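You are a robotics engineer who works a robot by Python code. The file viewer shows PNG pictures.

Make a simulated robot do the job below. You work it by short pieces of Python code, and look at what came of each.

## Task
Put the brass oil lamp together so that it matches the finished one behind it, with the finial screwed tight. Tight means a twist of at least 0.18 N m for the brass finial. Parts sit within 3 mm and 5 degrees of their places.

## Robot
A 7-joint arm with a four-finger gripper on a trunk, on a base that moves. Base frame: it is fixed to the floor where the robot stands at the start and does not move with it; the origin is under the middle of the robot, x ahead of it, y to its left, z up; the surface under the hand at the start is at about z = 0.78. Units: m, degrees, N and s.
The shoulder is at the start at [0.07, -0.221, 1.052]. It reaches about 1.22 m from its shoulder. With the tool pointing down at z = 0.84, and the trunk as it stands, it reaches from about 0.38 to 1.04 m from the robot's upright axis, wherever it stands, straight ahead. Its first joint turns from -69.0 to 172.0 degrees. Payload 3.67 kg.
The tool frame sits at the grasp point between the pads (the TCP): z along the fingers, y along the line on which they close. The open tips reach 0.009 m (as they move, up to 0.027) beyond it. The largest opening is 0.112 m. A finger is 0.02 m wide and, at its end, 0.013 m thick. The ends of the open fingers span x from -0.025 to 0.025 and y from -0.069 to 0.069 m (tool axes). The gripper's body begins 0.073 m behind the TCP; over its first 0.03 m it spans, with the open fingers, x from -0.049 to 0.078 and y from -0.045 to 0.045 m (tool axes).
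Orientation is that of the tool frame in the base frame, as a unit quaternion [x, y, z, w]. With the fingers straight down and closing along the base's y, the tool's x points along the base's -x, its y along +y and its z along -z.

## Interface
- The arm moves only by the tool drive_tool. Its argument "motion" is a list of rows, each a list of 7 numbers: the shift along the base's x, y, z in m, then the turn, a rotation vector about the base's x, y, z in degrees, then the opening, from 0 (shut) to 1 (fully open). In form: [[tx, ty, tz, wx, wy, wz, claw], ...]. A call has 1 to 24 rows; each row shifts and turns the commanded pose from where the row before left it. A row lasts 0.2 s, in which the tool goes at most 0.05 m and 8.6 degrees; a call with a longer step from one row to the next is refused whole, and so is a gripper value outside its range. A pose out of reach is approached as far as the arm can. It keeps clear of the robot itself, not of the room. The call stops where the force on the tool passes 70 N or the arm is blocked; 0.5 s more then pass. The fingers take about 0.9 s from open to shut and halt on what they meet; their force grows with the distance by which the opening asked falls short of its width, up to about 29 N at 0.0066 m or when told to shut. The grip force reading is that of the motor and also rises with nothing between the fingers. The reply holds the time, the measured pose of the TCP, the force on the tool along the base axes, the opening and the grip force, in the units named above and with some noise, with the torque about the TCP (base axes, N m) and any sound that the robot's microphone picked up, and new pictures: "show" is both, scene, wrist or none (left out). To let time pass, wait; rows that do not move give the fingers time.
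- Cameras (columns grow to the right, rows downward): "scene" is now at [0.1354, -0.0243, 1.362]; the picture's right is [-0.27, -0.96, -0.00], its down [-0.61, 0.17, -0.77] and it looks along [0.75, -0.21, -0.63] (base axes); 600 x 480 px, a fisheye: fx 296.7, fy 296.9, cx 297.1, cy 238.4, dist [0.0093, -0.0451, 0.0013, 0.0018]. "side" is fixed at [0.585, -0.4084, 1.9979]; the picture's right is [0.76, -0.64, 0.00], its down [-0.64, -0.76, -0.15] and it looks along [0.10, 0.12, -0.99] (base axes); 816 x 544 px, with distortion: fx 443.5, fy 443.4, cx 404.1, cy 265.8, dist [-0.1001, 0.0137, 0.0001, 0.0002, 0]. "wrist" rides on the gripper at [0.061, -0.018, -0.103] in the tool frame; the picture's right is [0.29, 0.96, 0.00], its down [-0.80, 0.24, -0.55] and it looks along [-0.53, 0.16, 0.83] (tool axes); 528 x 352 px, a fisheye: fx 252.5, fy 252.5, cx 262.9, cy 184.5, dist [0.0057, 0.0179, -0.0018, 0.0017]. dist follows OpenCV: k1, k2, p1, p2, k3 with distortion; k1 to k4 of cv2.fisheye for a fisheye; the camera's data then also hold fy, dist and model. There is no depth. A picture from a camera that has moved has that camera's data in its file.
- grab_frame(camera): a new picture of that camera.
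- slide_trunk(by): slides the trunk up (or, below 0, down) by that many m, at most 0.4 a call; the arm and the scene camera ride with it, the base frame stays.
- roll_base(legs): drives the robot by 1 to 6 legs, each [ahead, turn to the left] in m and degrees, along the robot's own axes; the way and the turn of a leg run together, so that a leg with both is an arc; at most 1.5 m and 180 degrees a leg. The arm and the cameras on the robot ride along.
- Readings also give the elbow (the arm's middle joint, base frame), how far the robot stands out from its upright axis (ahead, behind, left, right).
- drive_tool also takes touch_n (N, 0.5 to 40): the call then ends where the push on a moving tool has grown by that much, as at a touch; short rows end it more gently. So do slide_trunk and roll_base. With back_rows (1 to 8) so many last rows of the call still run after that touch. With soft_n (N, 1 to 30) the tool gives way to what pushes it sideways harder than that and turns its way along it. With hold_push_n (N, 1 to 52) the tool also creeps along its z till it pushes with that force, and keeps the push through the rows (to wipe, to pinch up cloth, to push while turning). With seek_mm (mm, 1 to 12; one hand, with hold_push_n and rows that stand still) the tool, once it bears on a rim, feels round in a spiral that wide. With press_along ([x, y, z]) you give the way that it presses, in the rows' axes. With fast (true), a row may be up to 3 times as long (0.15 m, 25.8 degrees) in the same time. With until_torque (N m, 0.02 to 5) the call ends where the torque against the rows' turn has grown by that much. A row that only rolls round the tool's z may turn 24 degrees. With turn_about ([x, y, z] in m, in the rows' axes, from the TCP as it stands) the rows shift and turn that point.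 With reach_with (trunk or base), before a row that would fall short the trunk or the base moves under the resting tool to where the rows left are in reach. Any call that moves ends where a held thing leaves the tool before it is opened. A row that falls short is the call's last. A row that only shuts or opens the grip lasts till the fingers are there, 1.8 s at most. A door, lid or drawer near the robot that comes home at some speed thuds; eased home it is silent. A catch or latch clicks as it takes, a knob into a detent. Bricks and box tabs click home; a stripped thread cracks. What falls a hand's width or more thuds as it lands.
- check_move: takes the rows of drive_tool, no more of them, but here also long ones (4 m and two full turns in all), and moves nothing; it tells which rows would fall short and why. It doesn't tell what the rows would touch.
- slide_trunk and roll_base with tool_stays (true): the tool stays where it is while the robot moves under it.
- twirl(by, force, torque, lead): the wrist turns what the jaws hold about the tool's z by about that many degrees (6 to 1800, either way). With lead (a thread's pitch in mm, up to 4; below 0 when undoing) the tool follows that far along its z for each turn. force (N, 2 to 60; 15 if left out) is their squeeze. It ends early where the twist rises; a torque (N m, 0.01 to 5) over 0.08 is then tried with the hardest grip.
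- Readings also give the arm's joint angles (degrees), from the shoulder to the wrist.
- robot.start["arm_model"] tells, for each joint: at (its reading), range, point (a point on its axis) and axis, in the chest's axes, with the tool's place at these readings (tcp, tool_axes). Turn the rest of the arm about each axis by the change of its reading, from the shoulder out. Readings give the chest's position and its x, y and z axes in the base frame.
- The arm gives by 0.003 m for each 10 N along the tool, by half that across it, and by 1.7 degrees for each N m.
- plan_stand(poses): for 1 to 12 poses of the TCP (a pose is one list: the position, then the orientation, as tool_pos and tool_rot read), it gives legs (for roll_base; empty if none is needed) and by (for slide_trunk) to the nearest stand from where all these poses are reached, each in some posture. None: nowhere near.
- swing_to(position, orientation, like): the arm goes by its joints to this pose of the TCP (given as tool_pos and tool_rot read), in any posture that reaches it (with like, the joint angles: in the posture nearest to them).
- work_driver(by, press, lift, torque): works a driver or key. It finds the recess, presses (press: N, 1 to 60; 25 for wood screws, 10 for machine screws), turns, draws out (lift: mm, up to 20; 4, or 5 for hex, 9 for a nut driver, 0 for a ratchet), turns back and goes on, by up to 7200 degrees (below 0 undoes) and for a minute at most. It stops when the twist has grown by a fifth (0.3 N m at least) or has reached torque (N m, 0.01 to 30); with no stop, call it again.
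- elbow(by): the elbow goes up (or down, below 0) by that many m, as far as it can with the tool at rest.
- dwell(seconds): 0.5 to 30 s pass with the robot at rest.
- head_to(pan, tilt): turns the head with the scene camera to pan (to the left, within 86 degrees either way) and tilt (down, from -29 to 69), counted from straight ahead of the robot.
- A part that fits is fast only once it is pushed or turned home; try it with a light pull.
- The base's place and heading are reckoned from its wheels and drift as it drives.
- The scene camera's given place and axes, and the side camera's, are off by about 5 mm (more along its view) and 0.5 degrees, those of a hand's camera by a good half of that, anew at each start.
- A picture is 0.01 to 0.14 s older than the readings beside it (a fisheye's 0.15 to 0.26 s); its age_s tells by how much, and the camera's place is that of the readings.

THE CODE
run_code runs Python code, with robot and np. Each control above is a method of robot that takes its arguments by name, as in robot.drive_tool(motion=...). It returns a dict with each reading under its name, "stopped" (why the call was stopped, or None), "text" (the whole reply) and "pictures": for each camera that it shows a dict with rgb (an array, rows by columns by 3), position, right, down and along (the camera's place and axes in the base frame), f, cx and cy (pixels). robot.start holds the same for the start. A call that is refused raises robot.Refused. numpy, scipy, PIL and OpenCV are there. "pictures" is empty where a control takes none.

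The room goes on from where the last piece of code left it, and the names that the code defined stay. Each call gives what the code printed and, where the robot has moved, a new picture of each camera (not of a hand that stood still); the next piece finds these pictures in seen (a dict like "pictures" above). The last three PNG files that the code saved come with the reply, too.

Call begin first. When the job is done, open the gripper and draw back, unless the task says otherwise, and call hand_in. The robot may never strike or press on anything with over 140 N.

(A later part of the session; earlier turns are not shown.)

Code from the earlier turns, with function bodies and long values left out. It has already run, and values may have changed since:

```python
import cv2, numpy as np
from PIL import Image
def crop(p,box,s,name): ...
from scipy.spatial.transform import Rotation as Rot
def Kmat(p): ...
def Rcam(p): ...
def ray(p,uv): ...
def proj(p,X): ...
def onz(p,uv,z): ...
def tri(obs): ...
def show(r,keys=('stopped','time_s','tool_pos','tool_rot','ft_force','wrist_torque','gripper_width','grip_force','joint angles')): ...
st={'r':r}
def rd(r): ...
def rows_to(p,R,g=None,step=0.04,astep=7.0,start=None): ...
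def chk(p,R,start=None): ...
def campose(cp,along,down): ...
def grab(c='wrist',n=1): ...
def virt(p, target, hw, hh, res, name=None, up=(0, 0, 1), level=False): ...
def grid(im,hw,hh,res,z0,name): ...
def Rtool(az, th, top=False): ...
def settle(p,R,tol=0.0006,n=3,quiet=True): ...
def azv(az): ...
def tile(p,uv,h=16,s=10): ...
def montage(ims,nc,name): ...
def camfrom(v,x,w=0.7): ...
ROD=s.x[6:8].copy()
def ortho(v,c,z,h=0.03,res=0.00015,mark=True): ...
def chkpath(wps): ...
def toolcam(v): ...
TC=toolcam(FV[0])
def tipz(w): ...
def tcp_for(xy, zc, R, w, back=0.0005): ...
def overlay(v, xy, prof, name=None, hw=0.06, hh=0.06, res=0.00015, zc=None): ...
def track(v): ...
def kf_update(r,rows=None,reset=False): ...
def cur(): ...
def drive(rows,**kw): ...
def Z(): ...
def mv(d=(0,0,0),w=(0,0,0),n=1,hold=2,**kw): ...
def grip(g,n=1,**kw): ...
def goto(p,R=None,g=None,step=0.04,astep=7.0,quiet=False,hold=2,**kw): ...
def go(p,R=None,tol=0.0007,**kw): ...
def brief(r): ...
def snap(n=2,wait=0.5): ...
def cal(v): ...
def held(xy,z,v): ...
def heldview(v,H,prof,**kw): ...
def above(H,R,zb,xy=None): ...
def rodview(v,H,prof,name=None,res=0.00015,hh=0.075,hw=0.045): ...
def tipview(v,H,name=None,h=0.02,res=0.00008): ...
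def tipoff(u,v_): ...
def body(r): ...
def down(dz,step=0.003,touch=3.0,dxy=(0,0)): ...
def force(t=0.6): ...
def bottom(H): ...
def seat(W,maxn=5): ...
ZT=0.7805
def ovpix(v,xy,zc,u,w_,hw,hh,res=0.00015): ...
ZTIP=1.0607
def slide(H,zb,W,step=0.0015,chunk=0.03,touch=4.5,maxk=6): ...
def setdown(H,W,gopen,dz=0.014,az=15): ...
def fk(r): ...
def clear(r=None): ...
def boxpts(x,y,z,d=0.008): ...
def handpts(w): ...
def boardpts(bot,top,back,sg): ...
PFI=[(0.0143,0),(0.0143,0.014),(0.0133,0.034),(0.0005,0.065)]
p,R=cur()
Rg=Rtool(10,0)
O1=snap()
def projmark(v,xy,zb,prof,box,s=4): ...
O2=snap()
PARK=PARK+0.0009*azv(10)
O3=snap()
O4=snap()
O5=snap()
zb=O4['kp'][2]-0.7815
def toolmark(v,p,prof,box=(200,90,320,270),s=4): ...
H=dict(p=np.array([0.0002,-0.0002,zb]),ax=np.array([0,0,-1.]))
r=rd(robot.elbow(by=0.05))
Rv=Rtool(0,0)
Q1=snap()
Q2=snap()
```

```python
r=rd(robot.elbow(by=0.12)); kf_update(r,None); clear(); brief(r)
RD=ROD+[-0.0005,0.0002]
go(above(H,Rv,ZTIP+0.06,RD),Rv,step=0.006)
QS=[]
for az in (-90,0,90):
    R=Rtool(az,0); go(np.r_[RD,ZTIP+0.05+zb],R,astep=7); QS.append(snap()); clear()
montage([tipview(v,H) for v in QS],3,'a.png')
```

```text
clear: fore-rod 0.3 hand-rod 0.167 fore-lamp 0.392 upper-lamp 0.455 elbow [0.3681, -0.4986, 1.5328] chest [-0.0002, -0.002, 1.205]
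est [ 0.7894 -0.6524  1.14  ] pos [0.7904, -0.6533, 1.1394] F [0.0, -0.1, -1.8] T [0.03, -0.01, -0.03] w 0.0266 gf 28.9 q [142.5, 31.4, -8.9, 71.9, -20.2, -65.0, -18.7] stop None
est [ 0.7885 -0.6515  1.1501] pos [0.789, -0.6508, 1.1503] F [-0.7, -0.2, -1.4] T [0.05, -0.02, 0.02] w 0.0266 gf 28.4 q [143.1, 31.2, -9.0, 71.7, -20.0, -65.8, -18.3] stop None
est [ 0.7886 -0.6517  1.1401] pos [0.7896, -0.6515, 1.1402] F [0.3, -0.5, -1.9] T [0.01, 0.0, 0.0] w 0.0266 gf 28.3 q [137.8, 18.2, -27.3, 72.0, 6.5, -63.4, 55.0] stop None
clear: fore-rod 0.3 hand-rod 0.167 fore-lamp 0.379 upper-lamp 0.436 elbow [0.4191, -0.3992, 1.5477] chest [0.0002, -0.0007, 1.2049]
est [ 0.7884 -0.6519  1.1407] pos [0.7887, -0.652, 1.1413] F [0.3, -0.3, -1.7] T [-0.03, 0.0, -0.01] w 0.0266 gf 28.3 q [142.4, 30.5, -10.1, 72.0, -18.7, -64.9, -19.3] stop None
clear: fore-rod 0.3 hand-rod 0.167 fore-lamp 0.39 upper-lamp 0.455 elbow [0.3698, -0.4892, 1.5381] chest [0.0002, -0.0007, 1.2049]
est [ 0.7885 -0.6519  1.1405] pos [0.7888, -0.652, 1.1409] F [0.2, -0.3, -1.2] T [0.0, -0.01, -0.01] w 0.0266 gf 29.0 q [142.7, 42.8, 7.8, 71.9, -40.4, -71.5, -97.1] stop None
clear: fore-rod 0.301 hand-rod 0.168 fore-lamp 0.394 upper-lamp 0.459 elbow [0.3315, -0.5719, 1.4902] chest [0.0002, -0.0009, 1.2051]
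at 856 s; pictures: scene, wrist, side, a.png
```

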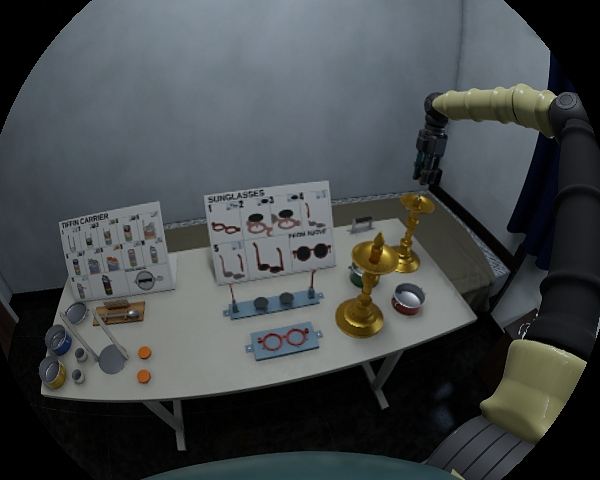

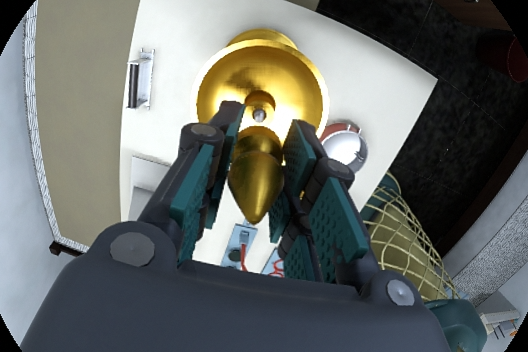

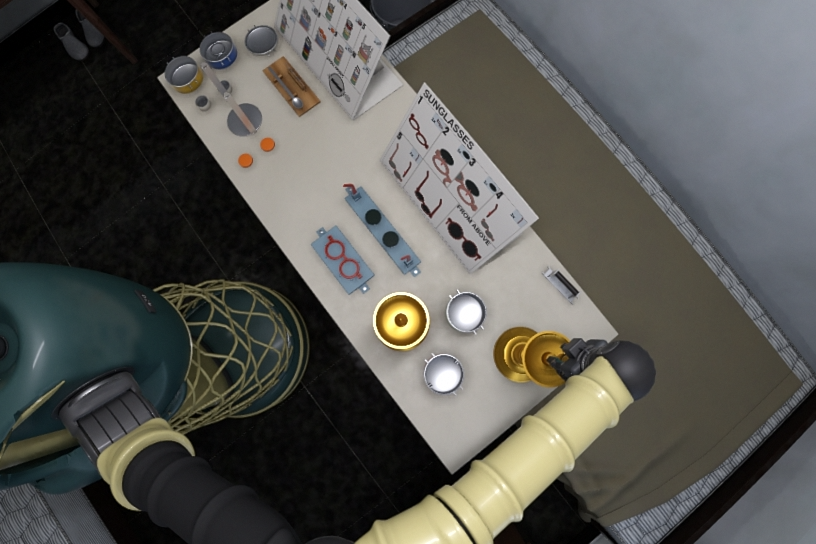

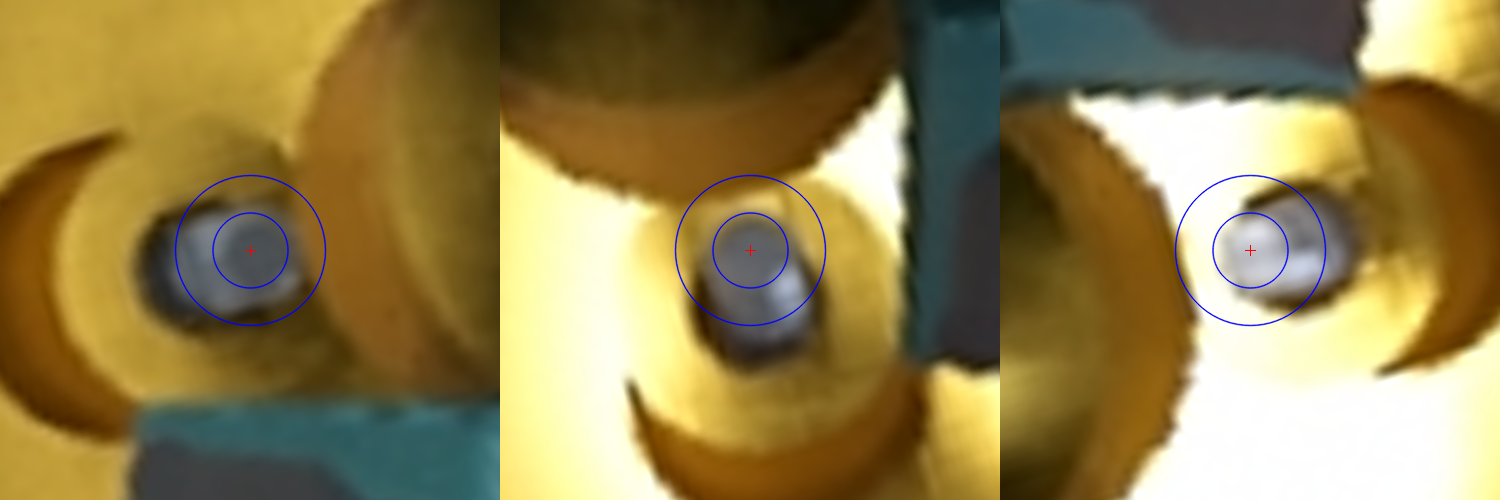

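```python
R=Rtool(90,0); RD=RD+[0,-0.0003]
go(np.r_[RD,ZTIP+0.025+zb],R,step=0.005)
go(np.r_[RD,ZTIP+0.006+zb],R,step=0.004); print(force())
r=down(0.014,step=0.0007,touch=3); F=force(1.0); print(bottom(H),F,st['r']['wrist_torque']); print(r['text'])
Q3=snap(); Image.fromarray(toolmark(Q3,(0,-0.0003,zb),PFI,box=(160,40,360,260))).save('a.png')
```

```text
est [ 0.7883 -0.6519  1.1154] pos [0.7887, -0.6515, 1.1159] F [-0.1, 0.0, -1.5] T [-0.01, 0.02, 0.04] w 0.0266 gf 28.6 q [141.5, 43.3, 7.5, 72.9, -40.7, -69.3, -96.8] stop None
est [ 0.7886 -0.6519  1.0958] pos [0.7897, -0.6515, 1.0951] F [-0.4, 1.2, -1.6] T [0.0, 0.0, 0.01] w 0.0266 gf 28.8 q [140.7, 43.4, 7.1, 74.0, -41.3, -67.1, -96.3] stop None
[ 0.11 -0.04 -1.33]
STOP: stopped in row 14: the force on the tool changed by as much as was asked; the commanded pose now lies on the row's line, as far along as the tool got
[ 0.788  -0.6521  1.058 ] [ 0.16 -0.9  -2.17] [-0.06, -0.02, 0.03]
time_s: 862.7
tool_pos: [0.7878, -0.6518, 1.0874]
tool_rot: [0.707, -0.707, 0.002, 0.001]
ft_force: [0.5, -2.0, -1.9]
wrist_torque: [-0.03, -0.01, 0.04]
gripper_width: 0.0266
grip_force: 28.7
joint angles: [140.3, 43.4, 7.0, 74.4, -41.4, -66.3, -96.1]
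elbow: [0.3404, -0.5772, 1.4734]
joints allow a turn about the tool's z of: [320.0, -80.0]
trunk travel left (down, up): [-0.654, 0.186]
robot x, y, heading: [0.0007, 0.0016, 0.1]
stands out: [0.841, 0.28, 0.3, 0.738]
chest position: [0.0003, -0.001, 1.2051]
chest axes: [[1.0, 0.0, -0.0005], [0.0, 1.0, 0.0011], [0.0005, -0.0011, 1.0]]
head pan, tilt: [-17.2, 38.8]
stopped in row 14: the force on the tool changed by as much as was asked; the commanded pose now lies on the row's line, as far along as the tool got
at 864 s; pictures: scene, wrist, side, a.png
```

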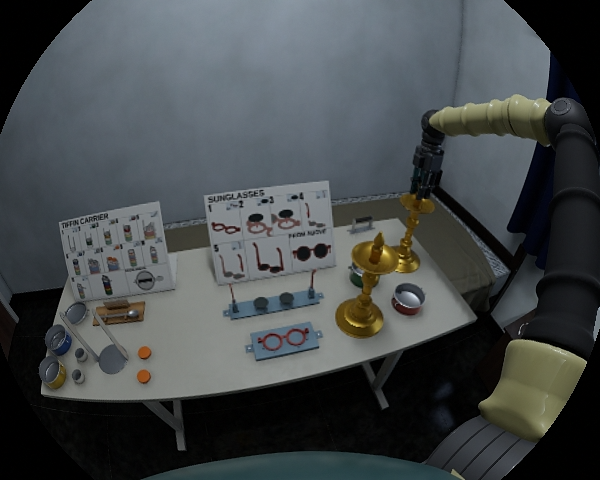

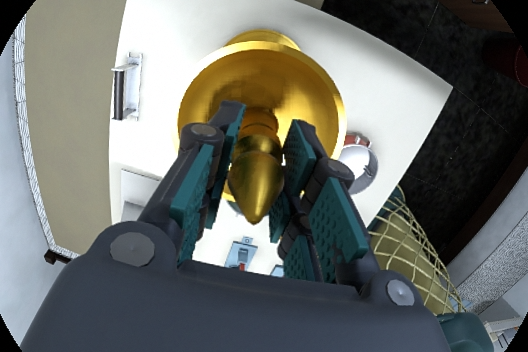

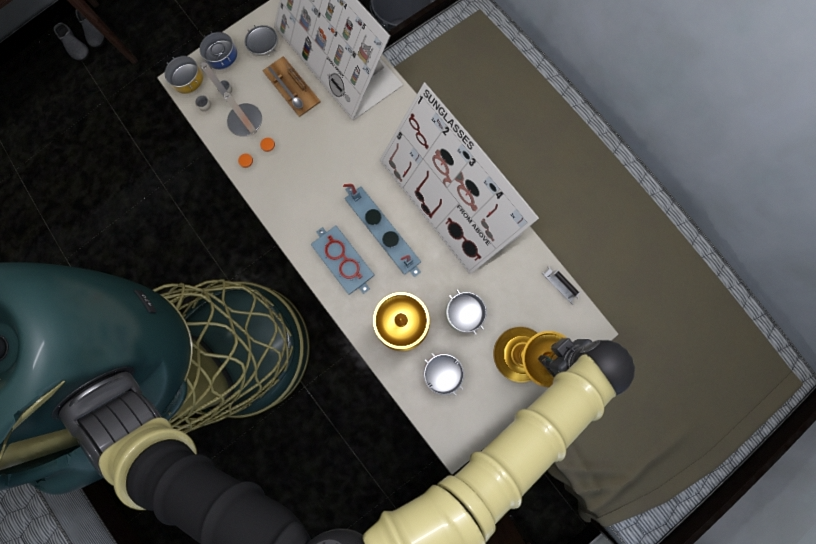

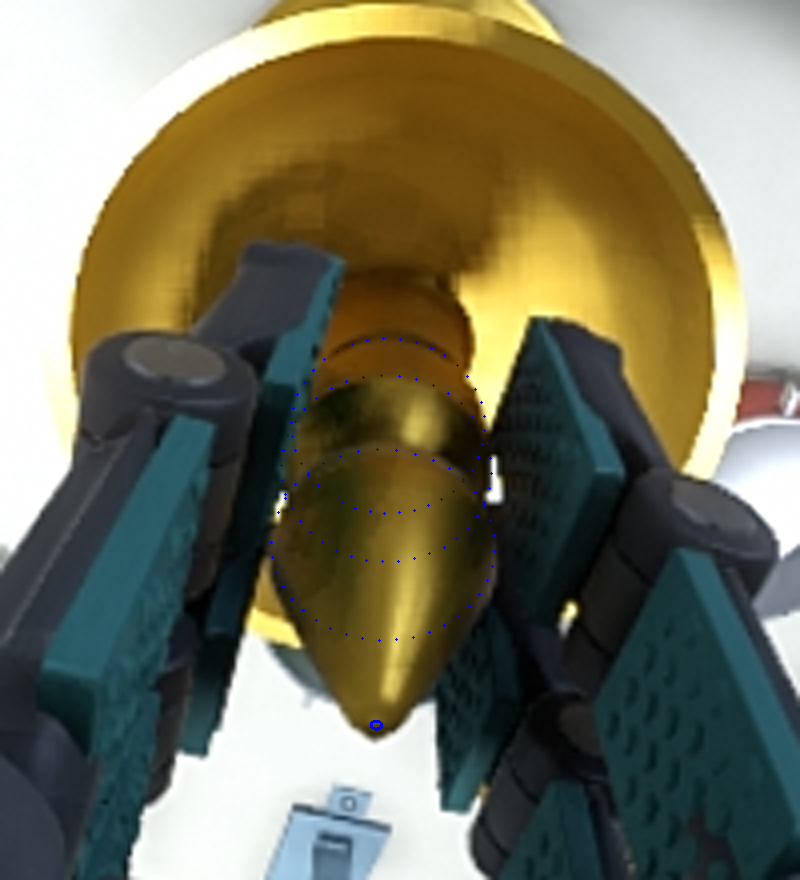

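```python
mv((0,-0.0004,0)); print(force())
for i in range(8):
    mv((0,0,-0.0005)); F=force(0.8); print(bottom(H),F,st['r']['tool_pos'])
    if np.hypot(*F[:2])>1.2:
        d=F[:2]/np.hypot(*F[:2])*0.0004; mv((d[0],d[1],0)); F=force(0.8); print(' shift',d,F)
    if F[2]>1.5: break
print(st['r']['text'])
```

```text
[-0.23  0.19 -1.67]
[ 0.7886 -0.6525  1.0577] [-0.01 -0.05 -1.46] [0.7885, -0.652, 1.0873]
[ 0.7888 -0.6526  1.0574] [-0.46  0.01 -1.63] [0.7891, -0.6527, 1.0875]
[ 0.7889 -0.6526  1.0571] [-0.16 -0.13 -1.51] [0.7889, -0.6525, 1.087]
[ 0.7889 -0.6525  1.0563] [ 0.1  -0.33 -1.45] [0.789, -0.6515, 1.0848]
[ 0.789  -0.6525  1.0557] [-0.3   0.08 -1.66] [0.7893, -0.6522, 1.0842]
[ 0.789  -0.6525  1.0552] [ 0.25 -0.01 -1.59] [0.7893, -0.6522, 1.0843]
[ 0.7889 -0.6524  1.0546] [-0.22 -0.4  -1.34] [0.7879, -0.6516, 1.0838]
[ 0.7889 -0.6524  1.0541] [-0.37 -0.25 -1.57] [0.7879, -0.6516, 1.0838]
time_s: 877.6
tool_pos: [0.7879, -0.6516, 1.0838]
tool_rot: [0.707, -0.707, 0.002, 0.001]
ft_force: [-0.3, 0.0, -1.4]
mean force: [-0.37, -0.25, -1.57]
wrist_torque: [-0.03, 0.03, -0.03]
gripper_width: 0.0266
grip_force: 28.8
joint angles: [139.9, 43.4, 7.0, 74.3, -41.3, -66.1, -96.2]
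elbow: [0.3429, -0.5758, 1.4753]
trunk travel left (down, up): [-0.654, 0.186]
robot x, y, heading: [0.0007, 0.0015, 0.1]
stands out: [0.842, 0.28, 0.3, 0.739]
chest position: [0.0002, -0.0009, 1.2051]
chest axes: [[1.0, 0.0, -0.0004], [0.0, 1.0, 0.001], [0.0004, -0.001, 1.0]]
head pan, tilt: [-17.2, 38.8]
at 878 s; pictures: scene, wrist, side
```

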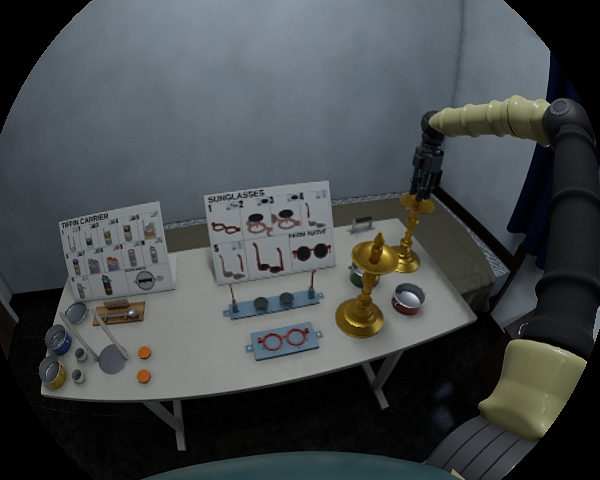

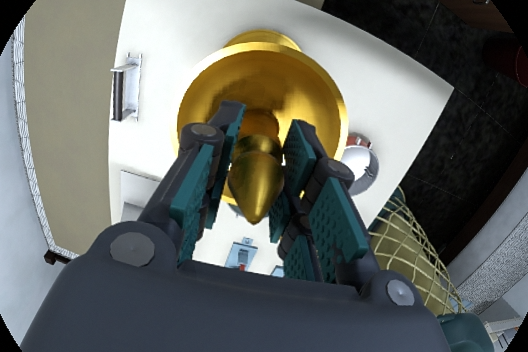

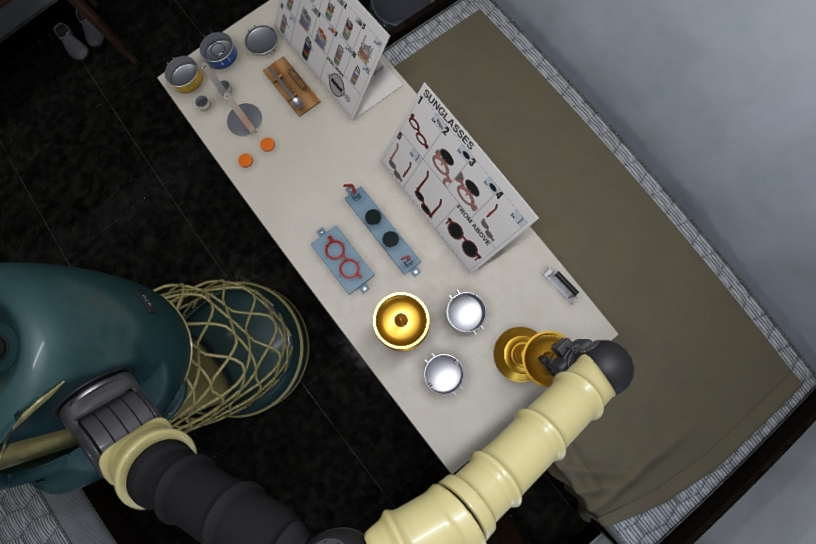

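```python
for i in range(12):
    mv((0,0,-0.0005)); F=force(0.8); print(bottom(H),F,st['r']['tool_pos'])
    if np.hypot(*F[:2])>1.2:
        d=F[:2]/np.hypot(*F[:2])*0.0004; mv((d[0],d[1],0)); F=force(0.8); print(' shift',d,F)
    if F[2]>1.0: break
Q4=snap(); Image.fromarray(toolmark(Q4,(0,-0.0003,zb),PFI,box=(160,40,360,260))).save('a.png')
```

```text
[ 0.7891 -0.6523  1.0535] [ 1.31  0.45 -2.56] [0.7897, -0.6514, 1.0823]
 shift [0.0004 0.0001] [-2.37  1.33 -3.33]
[ 0.7895 -0.6522  1.053 ] [ 0.77 -1.2   0.09] [0.7898, -0.6514, 1.0823]
 shift [ 0.0002 -0.0003] [ 1.37 -1.6   0.25]
[ 0.7897 -0.6525  1.0525] [ 1.46 -1.51 -0.07] [0.7897, -0.6513, 1.0823]
 shift [ 0.0003 -0.0003] [-2.04  0.13 -0.75]
[ 0.7899 -0.6528  1.052 ] [-2.    1.85  0.86] [0.7898, -0.6514, 1.0823]
 shift [-0.0003  0.0003] [-2.1  -0.64  1.71]
at 890 s; pictures: scene, wrist, side, a.png
```

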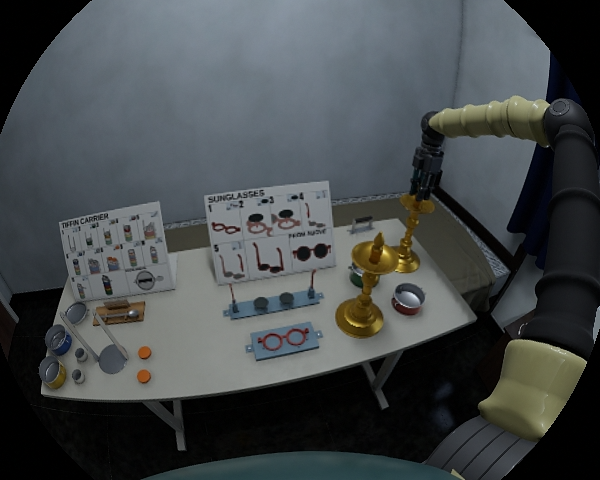

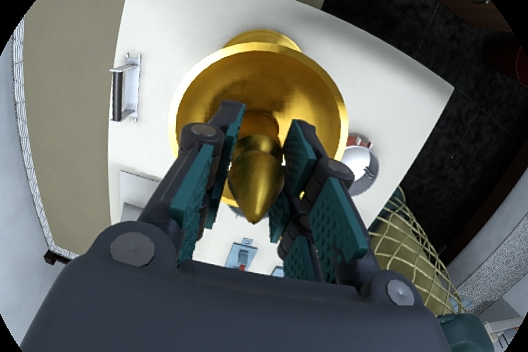

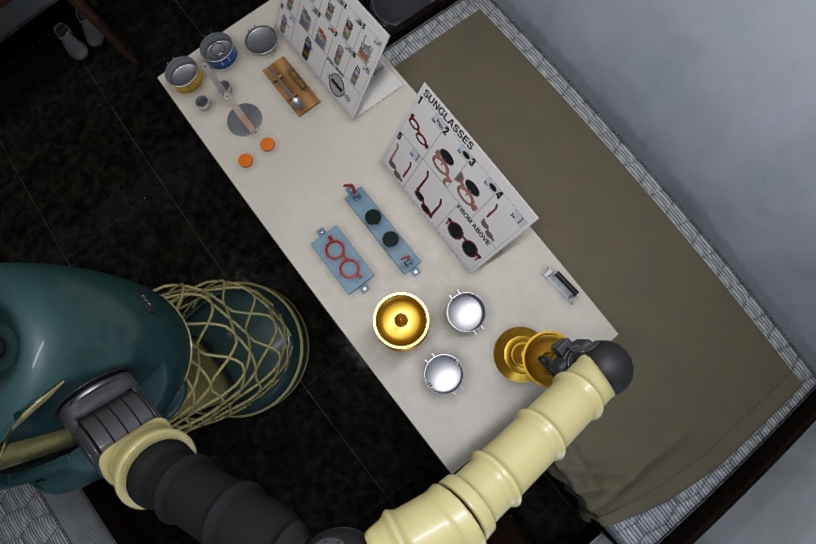

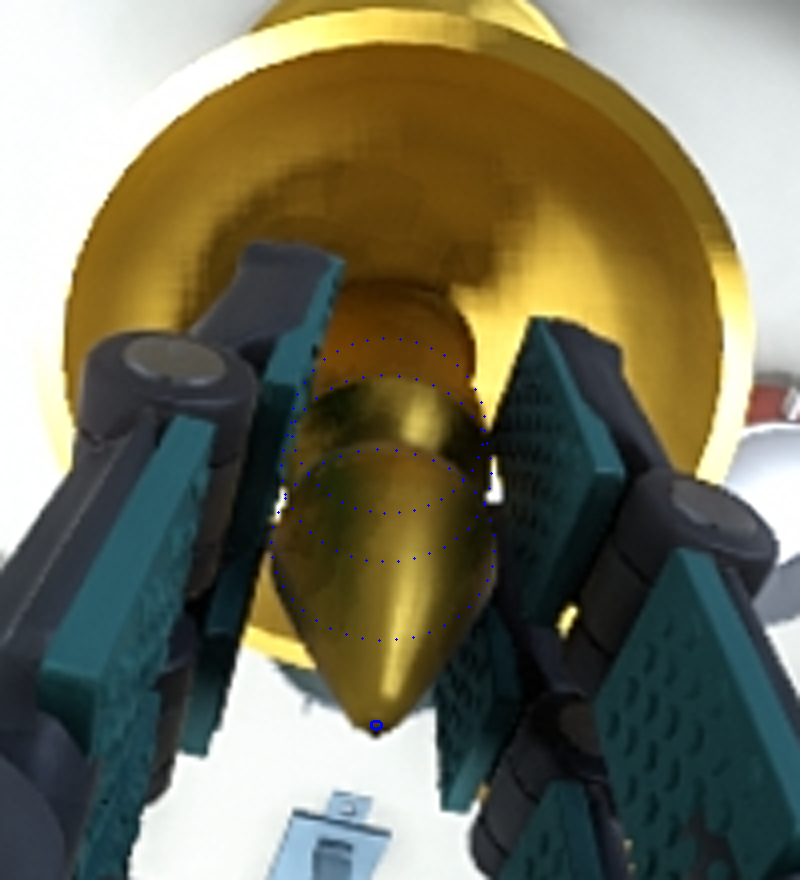

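```python
mv((-0.0004,0.0001,0.0004)); print(force())
r=rd(robot.twirl(by=360,force=15,lead=1.25)); kf_update(r,None,reset=True)
print(r['text'])
st['g']=r['gripper_width']/0.112
Q5=snap(); Image.fromarray(toolmark(Q5,(0,-0.0003,zb),PFI,box=(160,40,360,260))).save('a.png')
```

```text
[-2.07 -0.75  1.73]
time_s: 908.7
tool_pos: [0.7874, -0.6511, 1.0811]
tool_rot: [0.709, 0.705, 0.001, 0.005]
ft_force: [-0.2, -0.3, -1.1]
mean force: [-0.23, -0.06, -0.04]
wrist_torque: [-0.03, 0.0, 0.0]
gripper_width: 0.0406
grip_force: 0.1
joint angles: [134.3, 17.5, -28.4, 74.7, 10.5, -57.7, 52.8]
elbow: [0.4468, -0.3931, 1.5252]
trunk travel left (down, up): [-0.654, 0.186]
robot x, y, heading: [0.0007, 0.0015, 0.1]
stands out: [0.854, 0.28, 0.3, 0.716]
chest position: [-0.0002, -0.001, 1.2066]
chest axes: [[1.0, 0.0, -0.0003], [0.0, 1.0, 0.0007], [0.0003, -0.0007, 1.0]]
head pan, tilt: [-17.2, 38.8]
fingers rolled: 360.0
strokes: 3
at 909 s; pictures: scene, wrist, side, a.png
```

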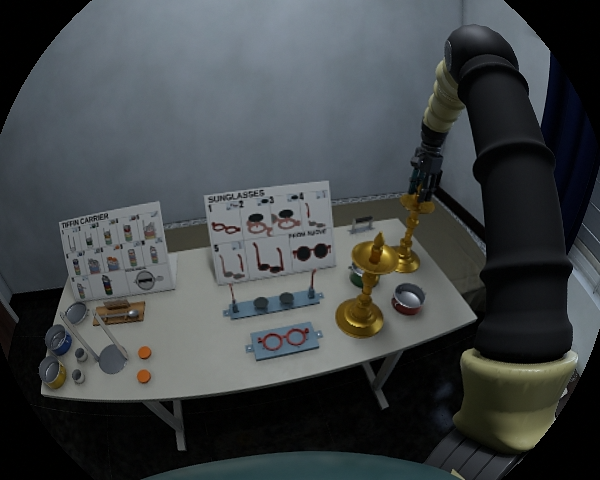

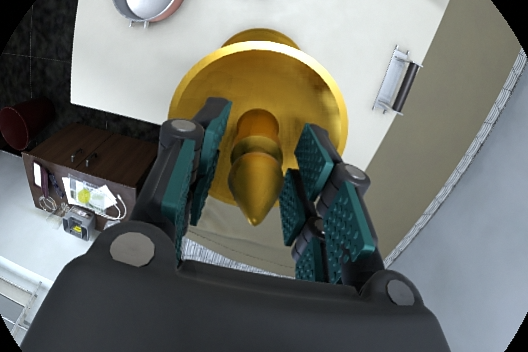

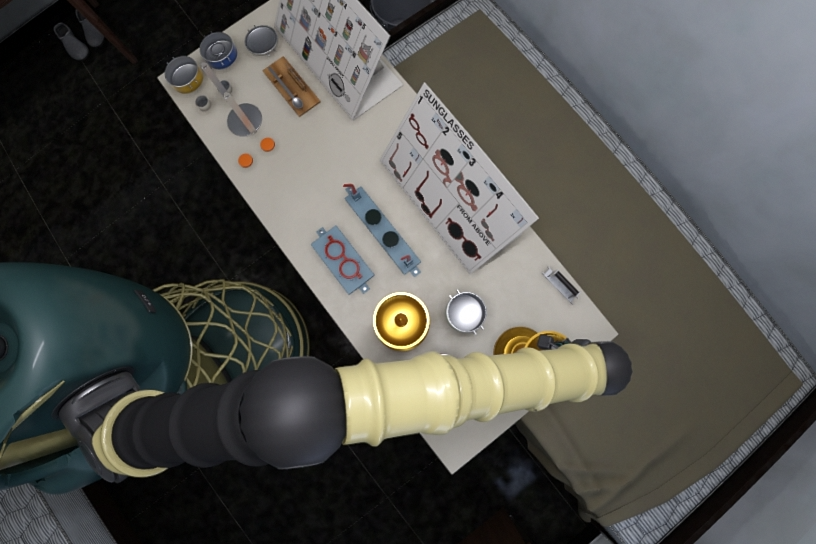

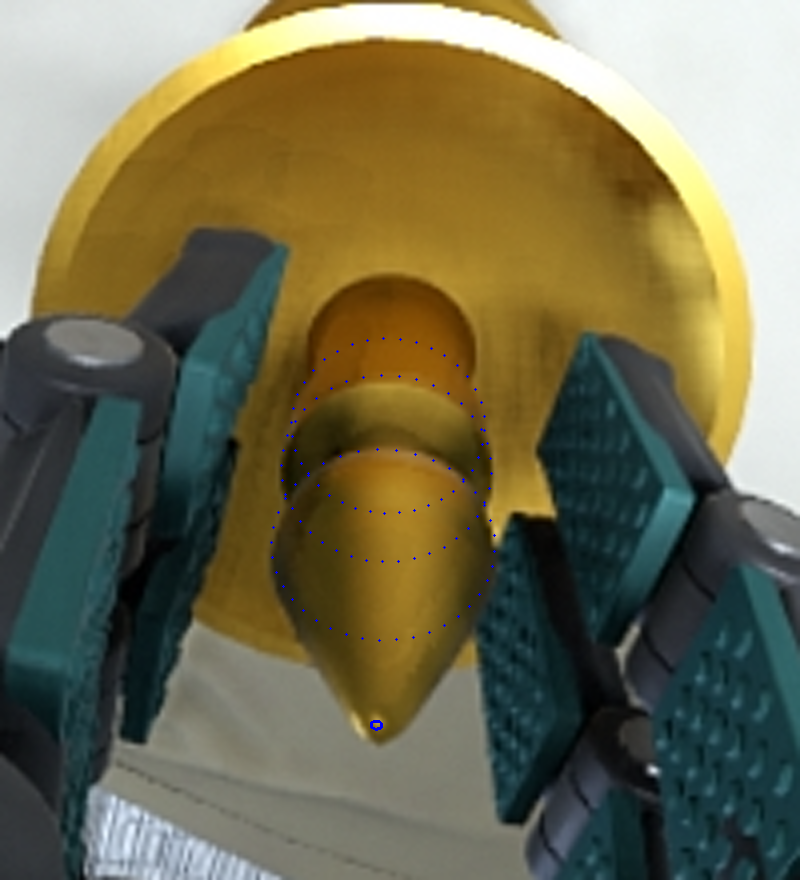

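```python
r=rd(robot.twirl(by=1440,force=15,torque=0.26,lead=1.25)); kf_update(r,None,reset=True)
print(r['text'])
st['g']=r['gripper_width']/0.112
Q6=snap(); Image.fromarray(toolmark(Q6,(0,-0.0003,zb),PFI,box=(160,40,360,260))).save('a.png')
```

```text
time_s: 979.0
tool_pos: [0.7882, -0.6519, 1.0803]
tool_rot: [0.618, 0.786, 0.006, -0.002]
ft_force: [0.9, -0.2, -0.7]
mean force: [-0.25, 0.09, -0.03]
wrist_torque: [0.0, 0.0, -0.03]
gripper_width: 0.0406
grip_force: 0.0
joint angles: [135.1, 20.0, -25.5, 73.9, 6.7, -58.4, 41.2]
elbow: [0.4327, -0.4129, 1.5265]
trunk travel left (down, up): [-0.654, 0.186]
robot x, y, heading: [0.0007, 0.0015, 0.1]
stands out: [0.855, 0.28, 0.3, 0.721]
chest position: [-0.0002, -0.001, 1.2066]
chest axes: [[1.0, 0.0, -0.0003], [0.0, 1.0, 0.0007], [0.0003, -0.0007, 1.0]]
head pan, tilt: [-17.2, 38.8]
fingers rolled: 1099.0
strokes: 9
stopped: the twist at the wrist rose to the torque asked for
at 980 s; pictures: scene, wrist, side, a.png
```

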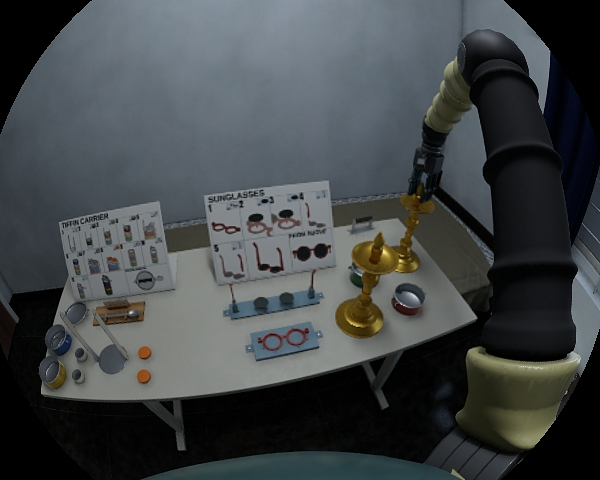

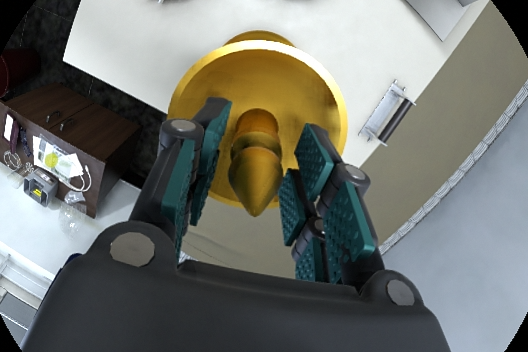

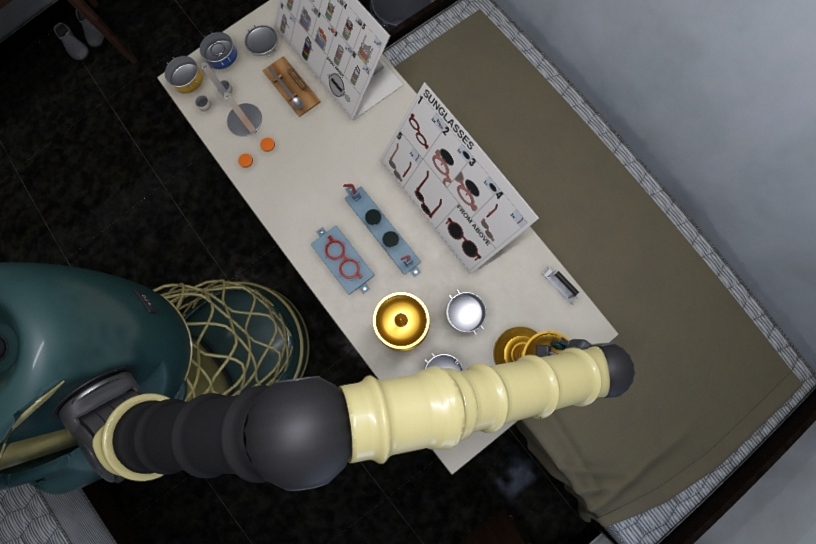

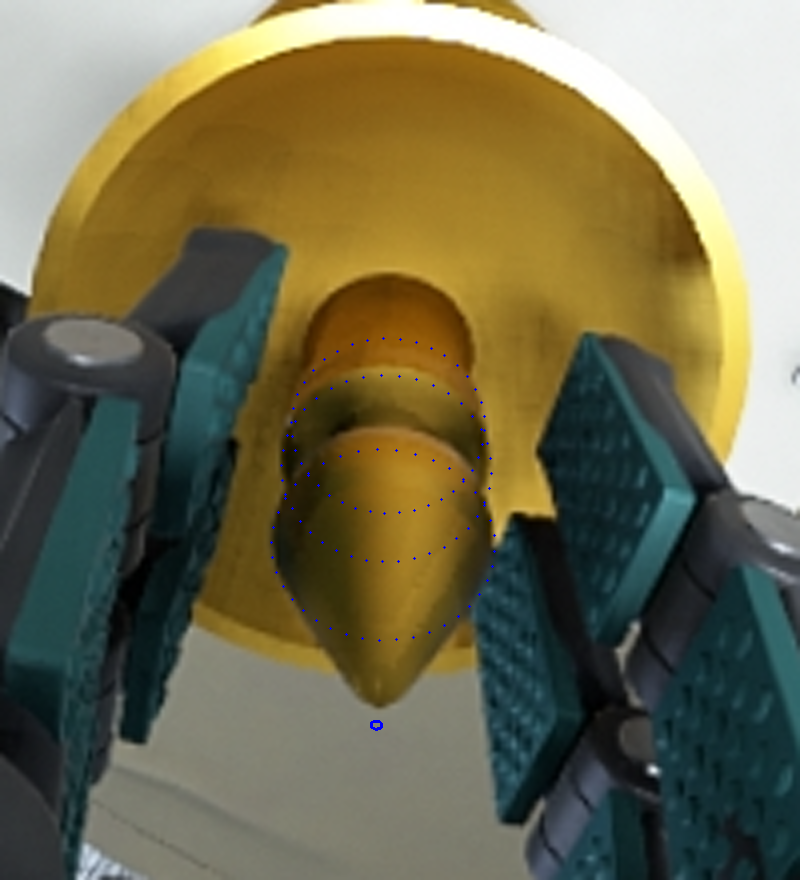

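```python
def meanT(n=8):
    T=[];F=[]
    for i in range(n):
        r=rd(robot.dwell(seconds=0.5)); T.append(r['wrist_torque']); F.append(r['ft_force'])
    return np.mean(T,0),np.mean(F,0)
def roll(): 
    x=Rot.from_quat(st['r']['tool_rot']).apply([1,0,0]); return np.degrees(np.arctan2(x[1],x[0]))
T0,F0=meanT(); print('open',T0,F0)
grip(0.28,2); grip(0.05,3); T1,F1=meanT(); print('gripped',T1,F1,st['r']['gripper_width'],roll())
for i in range(12):
    mv(w=(0,0,-0.3)); T,F=meanT(6); print(i,'Tz',round(T[2]-T0[2],3),F,'roll',round(roll(),2),[l for l in st['r']['text'].splitlines() if 'sound' in l or 'hear' in l])
    if abs(T[2]-T0[2])>0.215 or np.hypot(*F[:2])>6: break
```

```text
open [0.005  0.0025 0.01  ] [ 0.125  -0.1375 -0.1875]
gripped [-0.0213  0.0062  0.0037] [ 1.05   -1.2125  1.75  ] 0.0263 103.64903156205038
0 Tz -0.022 [ 1.05   -1.1     1.8833] roll 103.49 []
1 Tz 0.093 [-2.4667 -0.4833 -0.1667] roll 103.24 []
2 Tz 0.102 [-2.1     1.5333 -0.0333] roll 102.83 []
3 Tz 0.057 [-2.4     1.95   -0.0167] roll 102.83 []
4 Tz 0.075 [-1.9333 -0.75    1.9167] roll 102.5 []
5 Tz 0.078 [-2.7167 -0.15    0.1333] roll 102.09 []
6 Tz 0.095 [-2.8333 -0.4833  0.1333] roll 101.86 []
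7 Tz 0.102 [-3.0167 -0.7     0.2833] roll 101.45 []
8 Tz 0.082 [-2.6667 -0.7833 -0.1333] roll 100.96 []
9 Tz 0.057 [-2.2333 -0.15    0.25  ] roll 100.88 []
10 Tz 0.095 [-2.5667 -0.2667 -0.3833] roll 100.55 []
11 Tz 0.078 [-3.05   -0.5667 -0.0833] roll 100.23 []
at 1034 s; pictures: scene, wrist, side
```

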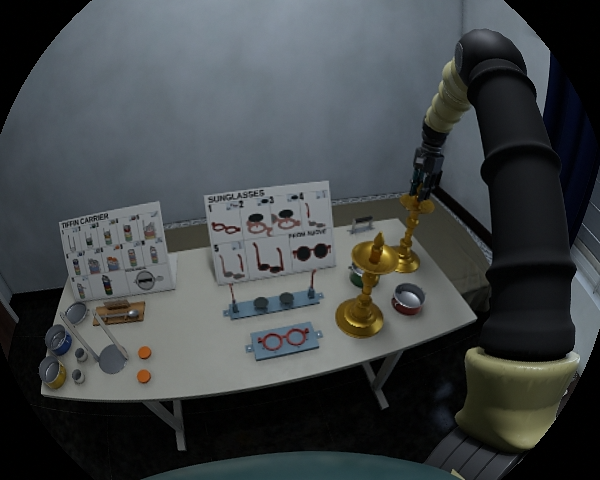

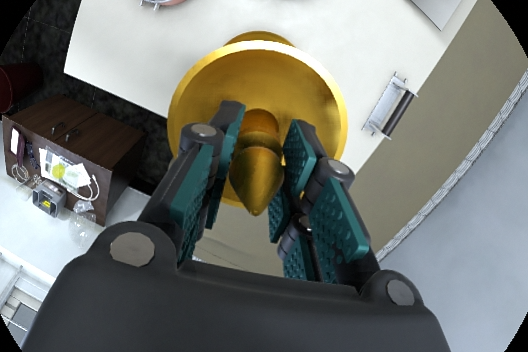

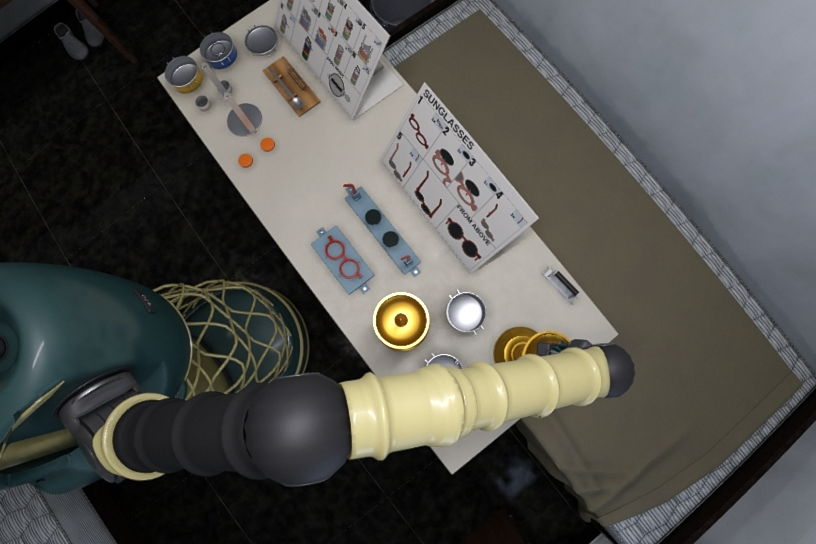

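```python
for k in range(3):
    r=drive([[0,0,0,0,0,-1.0,st['g']]]*2,until_torque=0.25)
    s=[r['wrist_torque'][2]]
    for i in range(6): s.append(rd(robot.dwell(seconds=0.5))['wrist_torque'][2])
    print(r['stopped'],s,'roll',round(roll(),2),st['r']['mean force'],st['r']['gripper_width'],st['r']['grip_force'])
print(r['text'])
```

```text
stopped in row 2: the torque grew by the amount asked; the commanded pose is now the measured one [-0.02, -0.04, -0.05, 0.0, -0.03, -0.03, -0.02] roll 99.09 [-2.87, -0.49, 0.42] 0.0263 29.0
stopped in row 2: the torque grew by the amount asked; the commanded pose is now the measured one [-0.11, -0.07, -0.02, -0.01, -0.05, -0.01, -0.04] roll 98.6 [-2.54, -0.36, -0.33] 0.0263 28.7
stopped in row 2: the torque grew by the amount asked; the commanded pose is now the measured one [-0.13, -0.05, -0.07, -0.09, -0.03, -0.02, -0.04] roll 98.11 [-3.07, -0.26, 0.1] 0.0263 29.0
time_s: 1042.8
tool_pos: [0.7883, -0.6519, 1.0806]
tool_rot: [0.656, 0.755, 0.005, -0.006]
ft_force: [-2.3, -0.2, 0.5]
wrist_torque: [0.0, -0.03, -0.13]
gripper_width: 0.0263
grip_force: 29.1
joint angles: [134.6, 19.2, -26.6, 73.6, 8.4, -59.0, 45.8]
elbow: [0.4388, -0.409, 1.5268]
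joints allow a turn about the tool's z of: [150.0, -250.0]
trunk travel left (down, up): [-0.654, 0.186]
robot x, y, heading: [0.0007, 0.0015, 0.1]
stands out: [0.857, 0.28, 0.3, 0.722]
chest position: [-0.0004, -0.0011, 1.2066]
chest axes: [[1.0, 0.0, -0.0001], [0.0, 1.0, 0.0008], [0.0001, -0.0008, 1.0]]
head pan, tilt: [-17.2, 38.8]
stopped in row 2: the torque grew by the amount asked; the commanded pose is now the measured one
at 1046 s; pictures: scene, wrist, side
```

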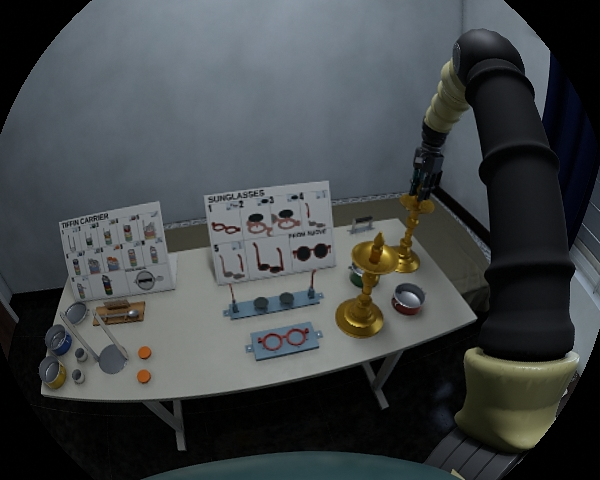

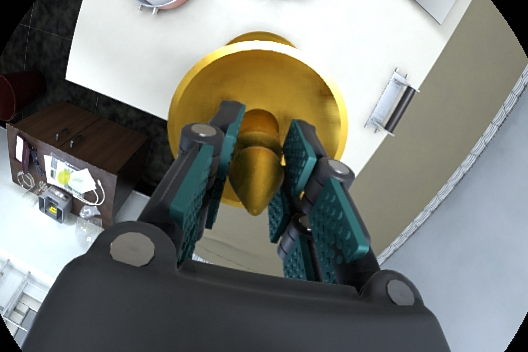

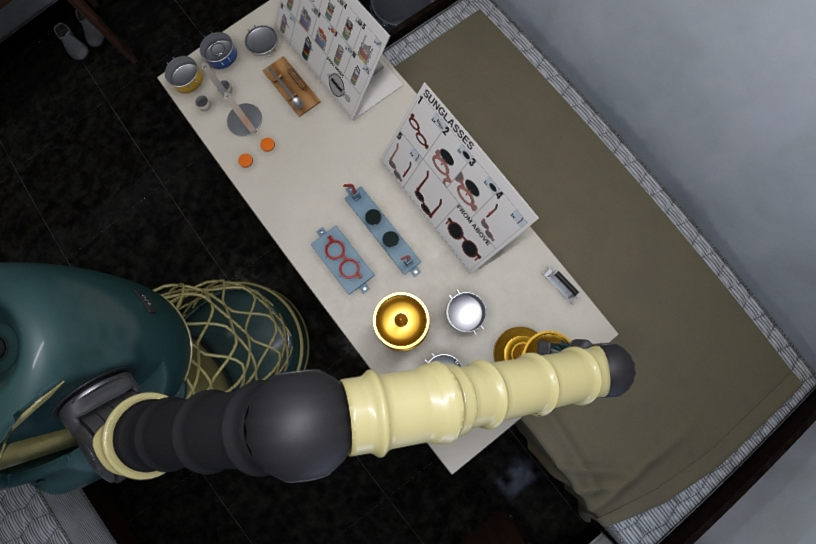

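```python
for k in range(4):
    r=drive([[0,0,0,0,0,-0.5,st['g']]])
    s=[(r['time_s'],r['wrist_torque'][2])]
    for i in range(8):
        q=rd(robot.dwell(seconds=0.5)); s.append((q['time_s'],q['wrist_torque'][2]))
    print([(round(a-s[0][0],1),b) for a,b in s],'roll',round(roll(),2),st['r']['mean force'],st['r']['joint angles'][6])
```

```text
[(0.0, 0.24), (0.5, 0.14), (1.0, 0.12), (1.5, 0.12), (2.0, 0.12), (2.5, 0.11), (3.0, 0.09), (3.5, 0.06), (4.0, 0.08)] roll 97.87 [1.24, -1.97, 0.01] 46.0
[(0.0, 0.31), (0.5, 0.14), (1.0, 0.11), (1.5, 0.05), (2.1, 0.06), (2.6, 0.13), (3.1, 0.07), (3.6, 0.1), (4.1, 0.07)] roll 97.29 [1.51, -1.85, -0.49] 46.3
[(0.0, 0.32), (0.5, 0.18), (1.0, 0.13), (1.5, 0.1), (2.0, 0.1), (2.6, 0.08), (3.1, 0.11), (3.6, 0.07), (4.1, 0.07)] roll 97.06 [-2.64, -0.32, -0.14] 46.6
[(0.0, 0.31), (0.5, 0.25), (1.0, 0.17), (1.5, 0.17), (2.0, 0.12), (2.6, 0.11), (3.1, 0.08), (3.6, 0.09), (4.1, 0.06)] roll 96.65 [-2.66, -0.96, -0.44] 47.0
at 1063 s; pictures: scene, wrist, side
```

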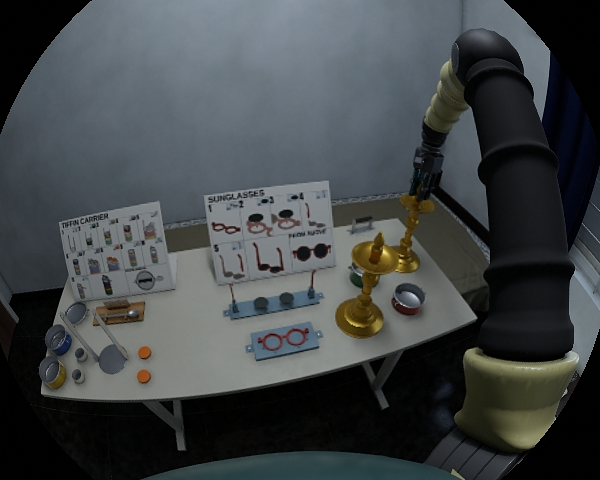

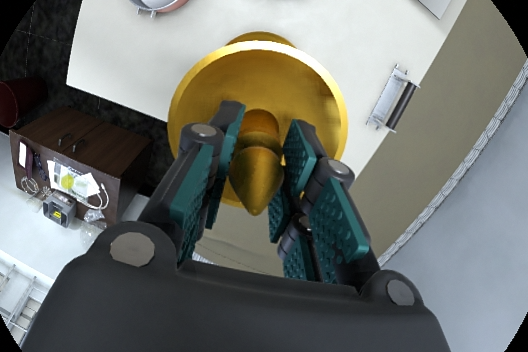

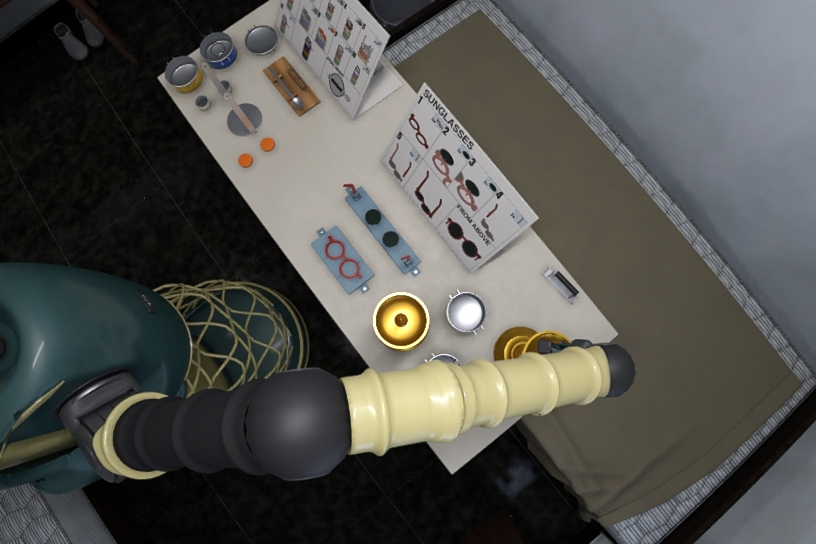

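```python
grip(0.3,2); grip(0.5,2); print(force())
p,R=cur(); goto(p+[0,0,0.11],R,step=0.008); clear()
goto([0.66,-0.68,1.2],Rtool(-30,10),step=0.02,astep=5,g=1.0); clear()
r=rd(robot.elbow(by=0.03)); kf_update(r,None); clear()
AZ=5
def sidepose(xy,az,D,z):
    cp=np.r_[xy-D*azv(az),z]; return campose(cp,np.r_[azv(az),0],(0,0,1))
p,R=sidepose(ROD,AZ,0.268,1.07); print(p,chkpath([(p+[0,0,0.1],R),(p,R),(p-[0,0,0.18],R)]))
```

```text
[-0.02 -0.06 -0.08]
est [ 0.7891 -0.6514  1.1914] pos [0.7899, -0.6509, 1.1928] F [1.5, -0.7, -0.6] T [0.04, 0.0, 0.03] w 0.0558 gf 0.1 q [139.7, 17.2, -29.0, 69.3, 8.0, -68.6, 48.1] stop None
clear: fore-rod 0.354 hand-rod 0.221 fore-lamp 0.413 upper-lamp 0.449 elbow [0.4111, -0.3915, 1.5599] chest [-0.0001, -0.0012, 1.2066]
est [ 0.66   -0.6797  1.1997] pos [0.66, -0.6794, 1.1993] F [-0.1, 0.5, -0.2] T [-0.02, 0.01, -0.01] w 0.1119 gf 0.0 q [161.2, 24.3, -28.0, 93.5, -13.1, -48.7, 1.8] stop None
clear: fore-rod 0.394 hand-rod 0.269 fore-lamp 0.416 upper-lamp 0.533 elbow [0.2539, -0.4513, 1.6381] chest [0.0004, -0.0007, 1.207]
clear: fore-rod 0.393 hand-rod 0.268 fore-lamp 0.415 upper-lamp 0.527 elbow [0.2795, -0.4138, 1.6417] chest [-0.0004, -0.0001, 1.2055]
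[ 0.6436 -0.6646  1.0648] (6, 'every row is in reach')
at 1073 s; pictures: scene, wrist, side
```

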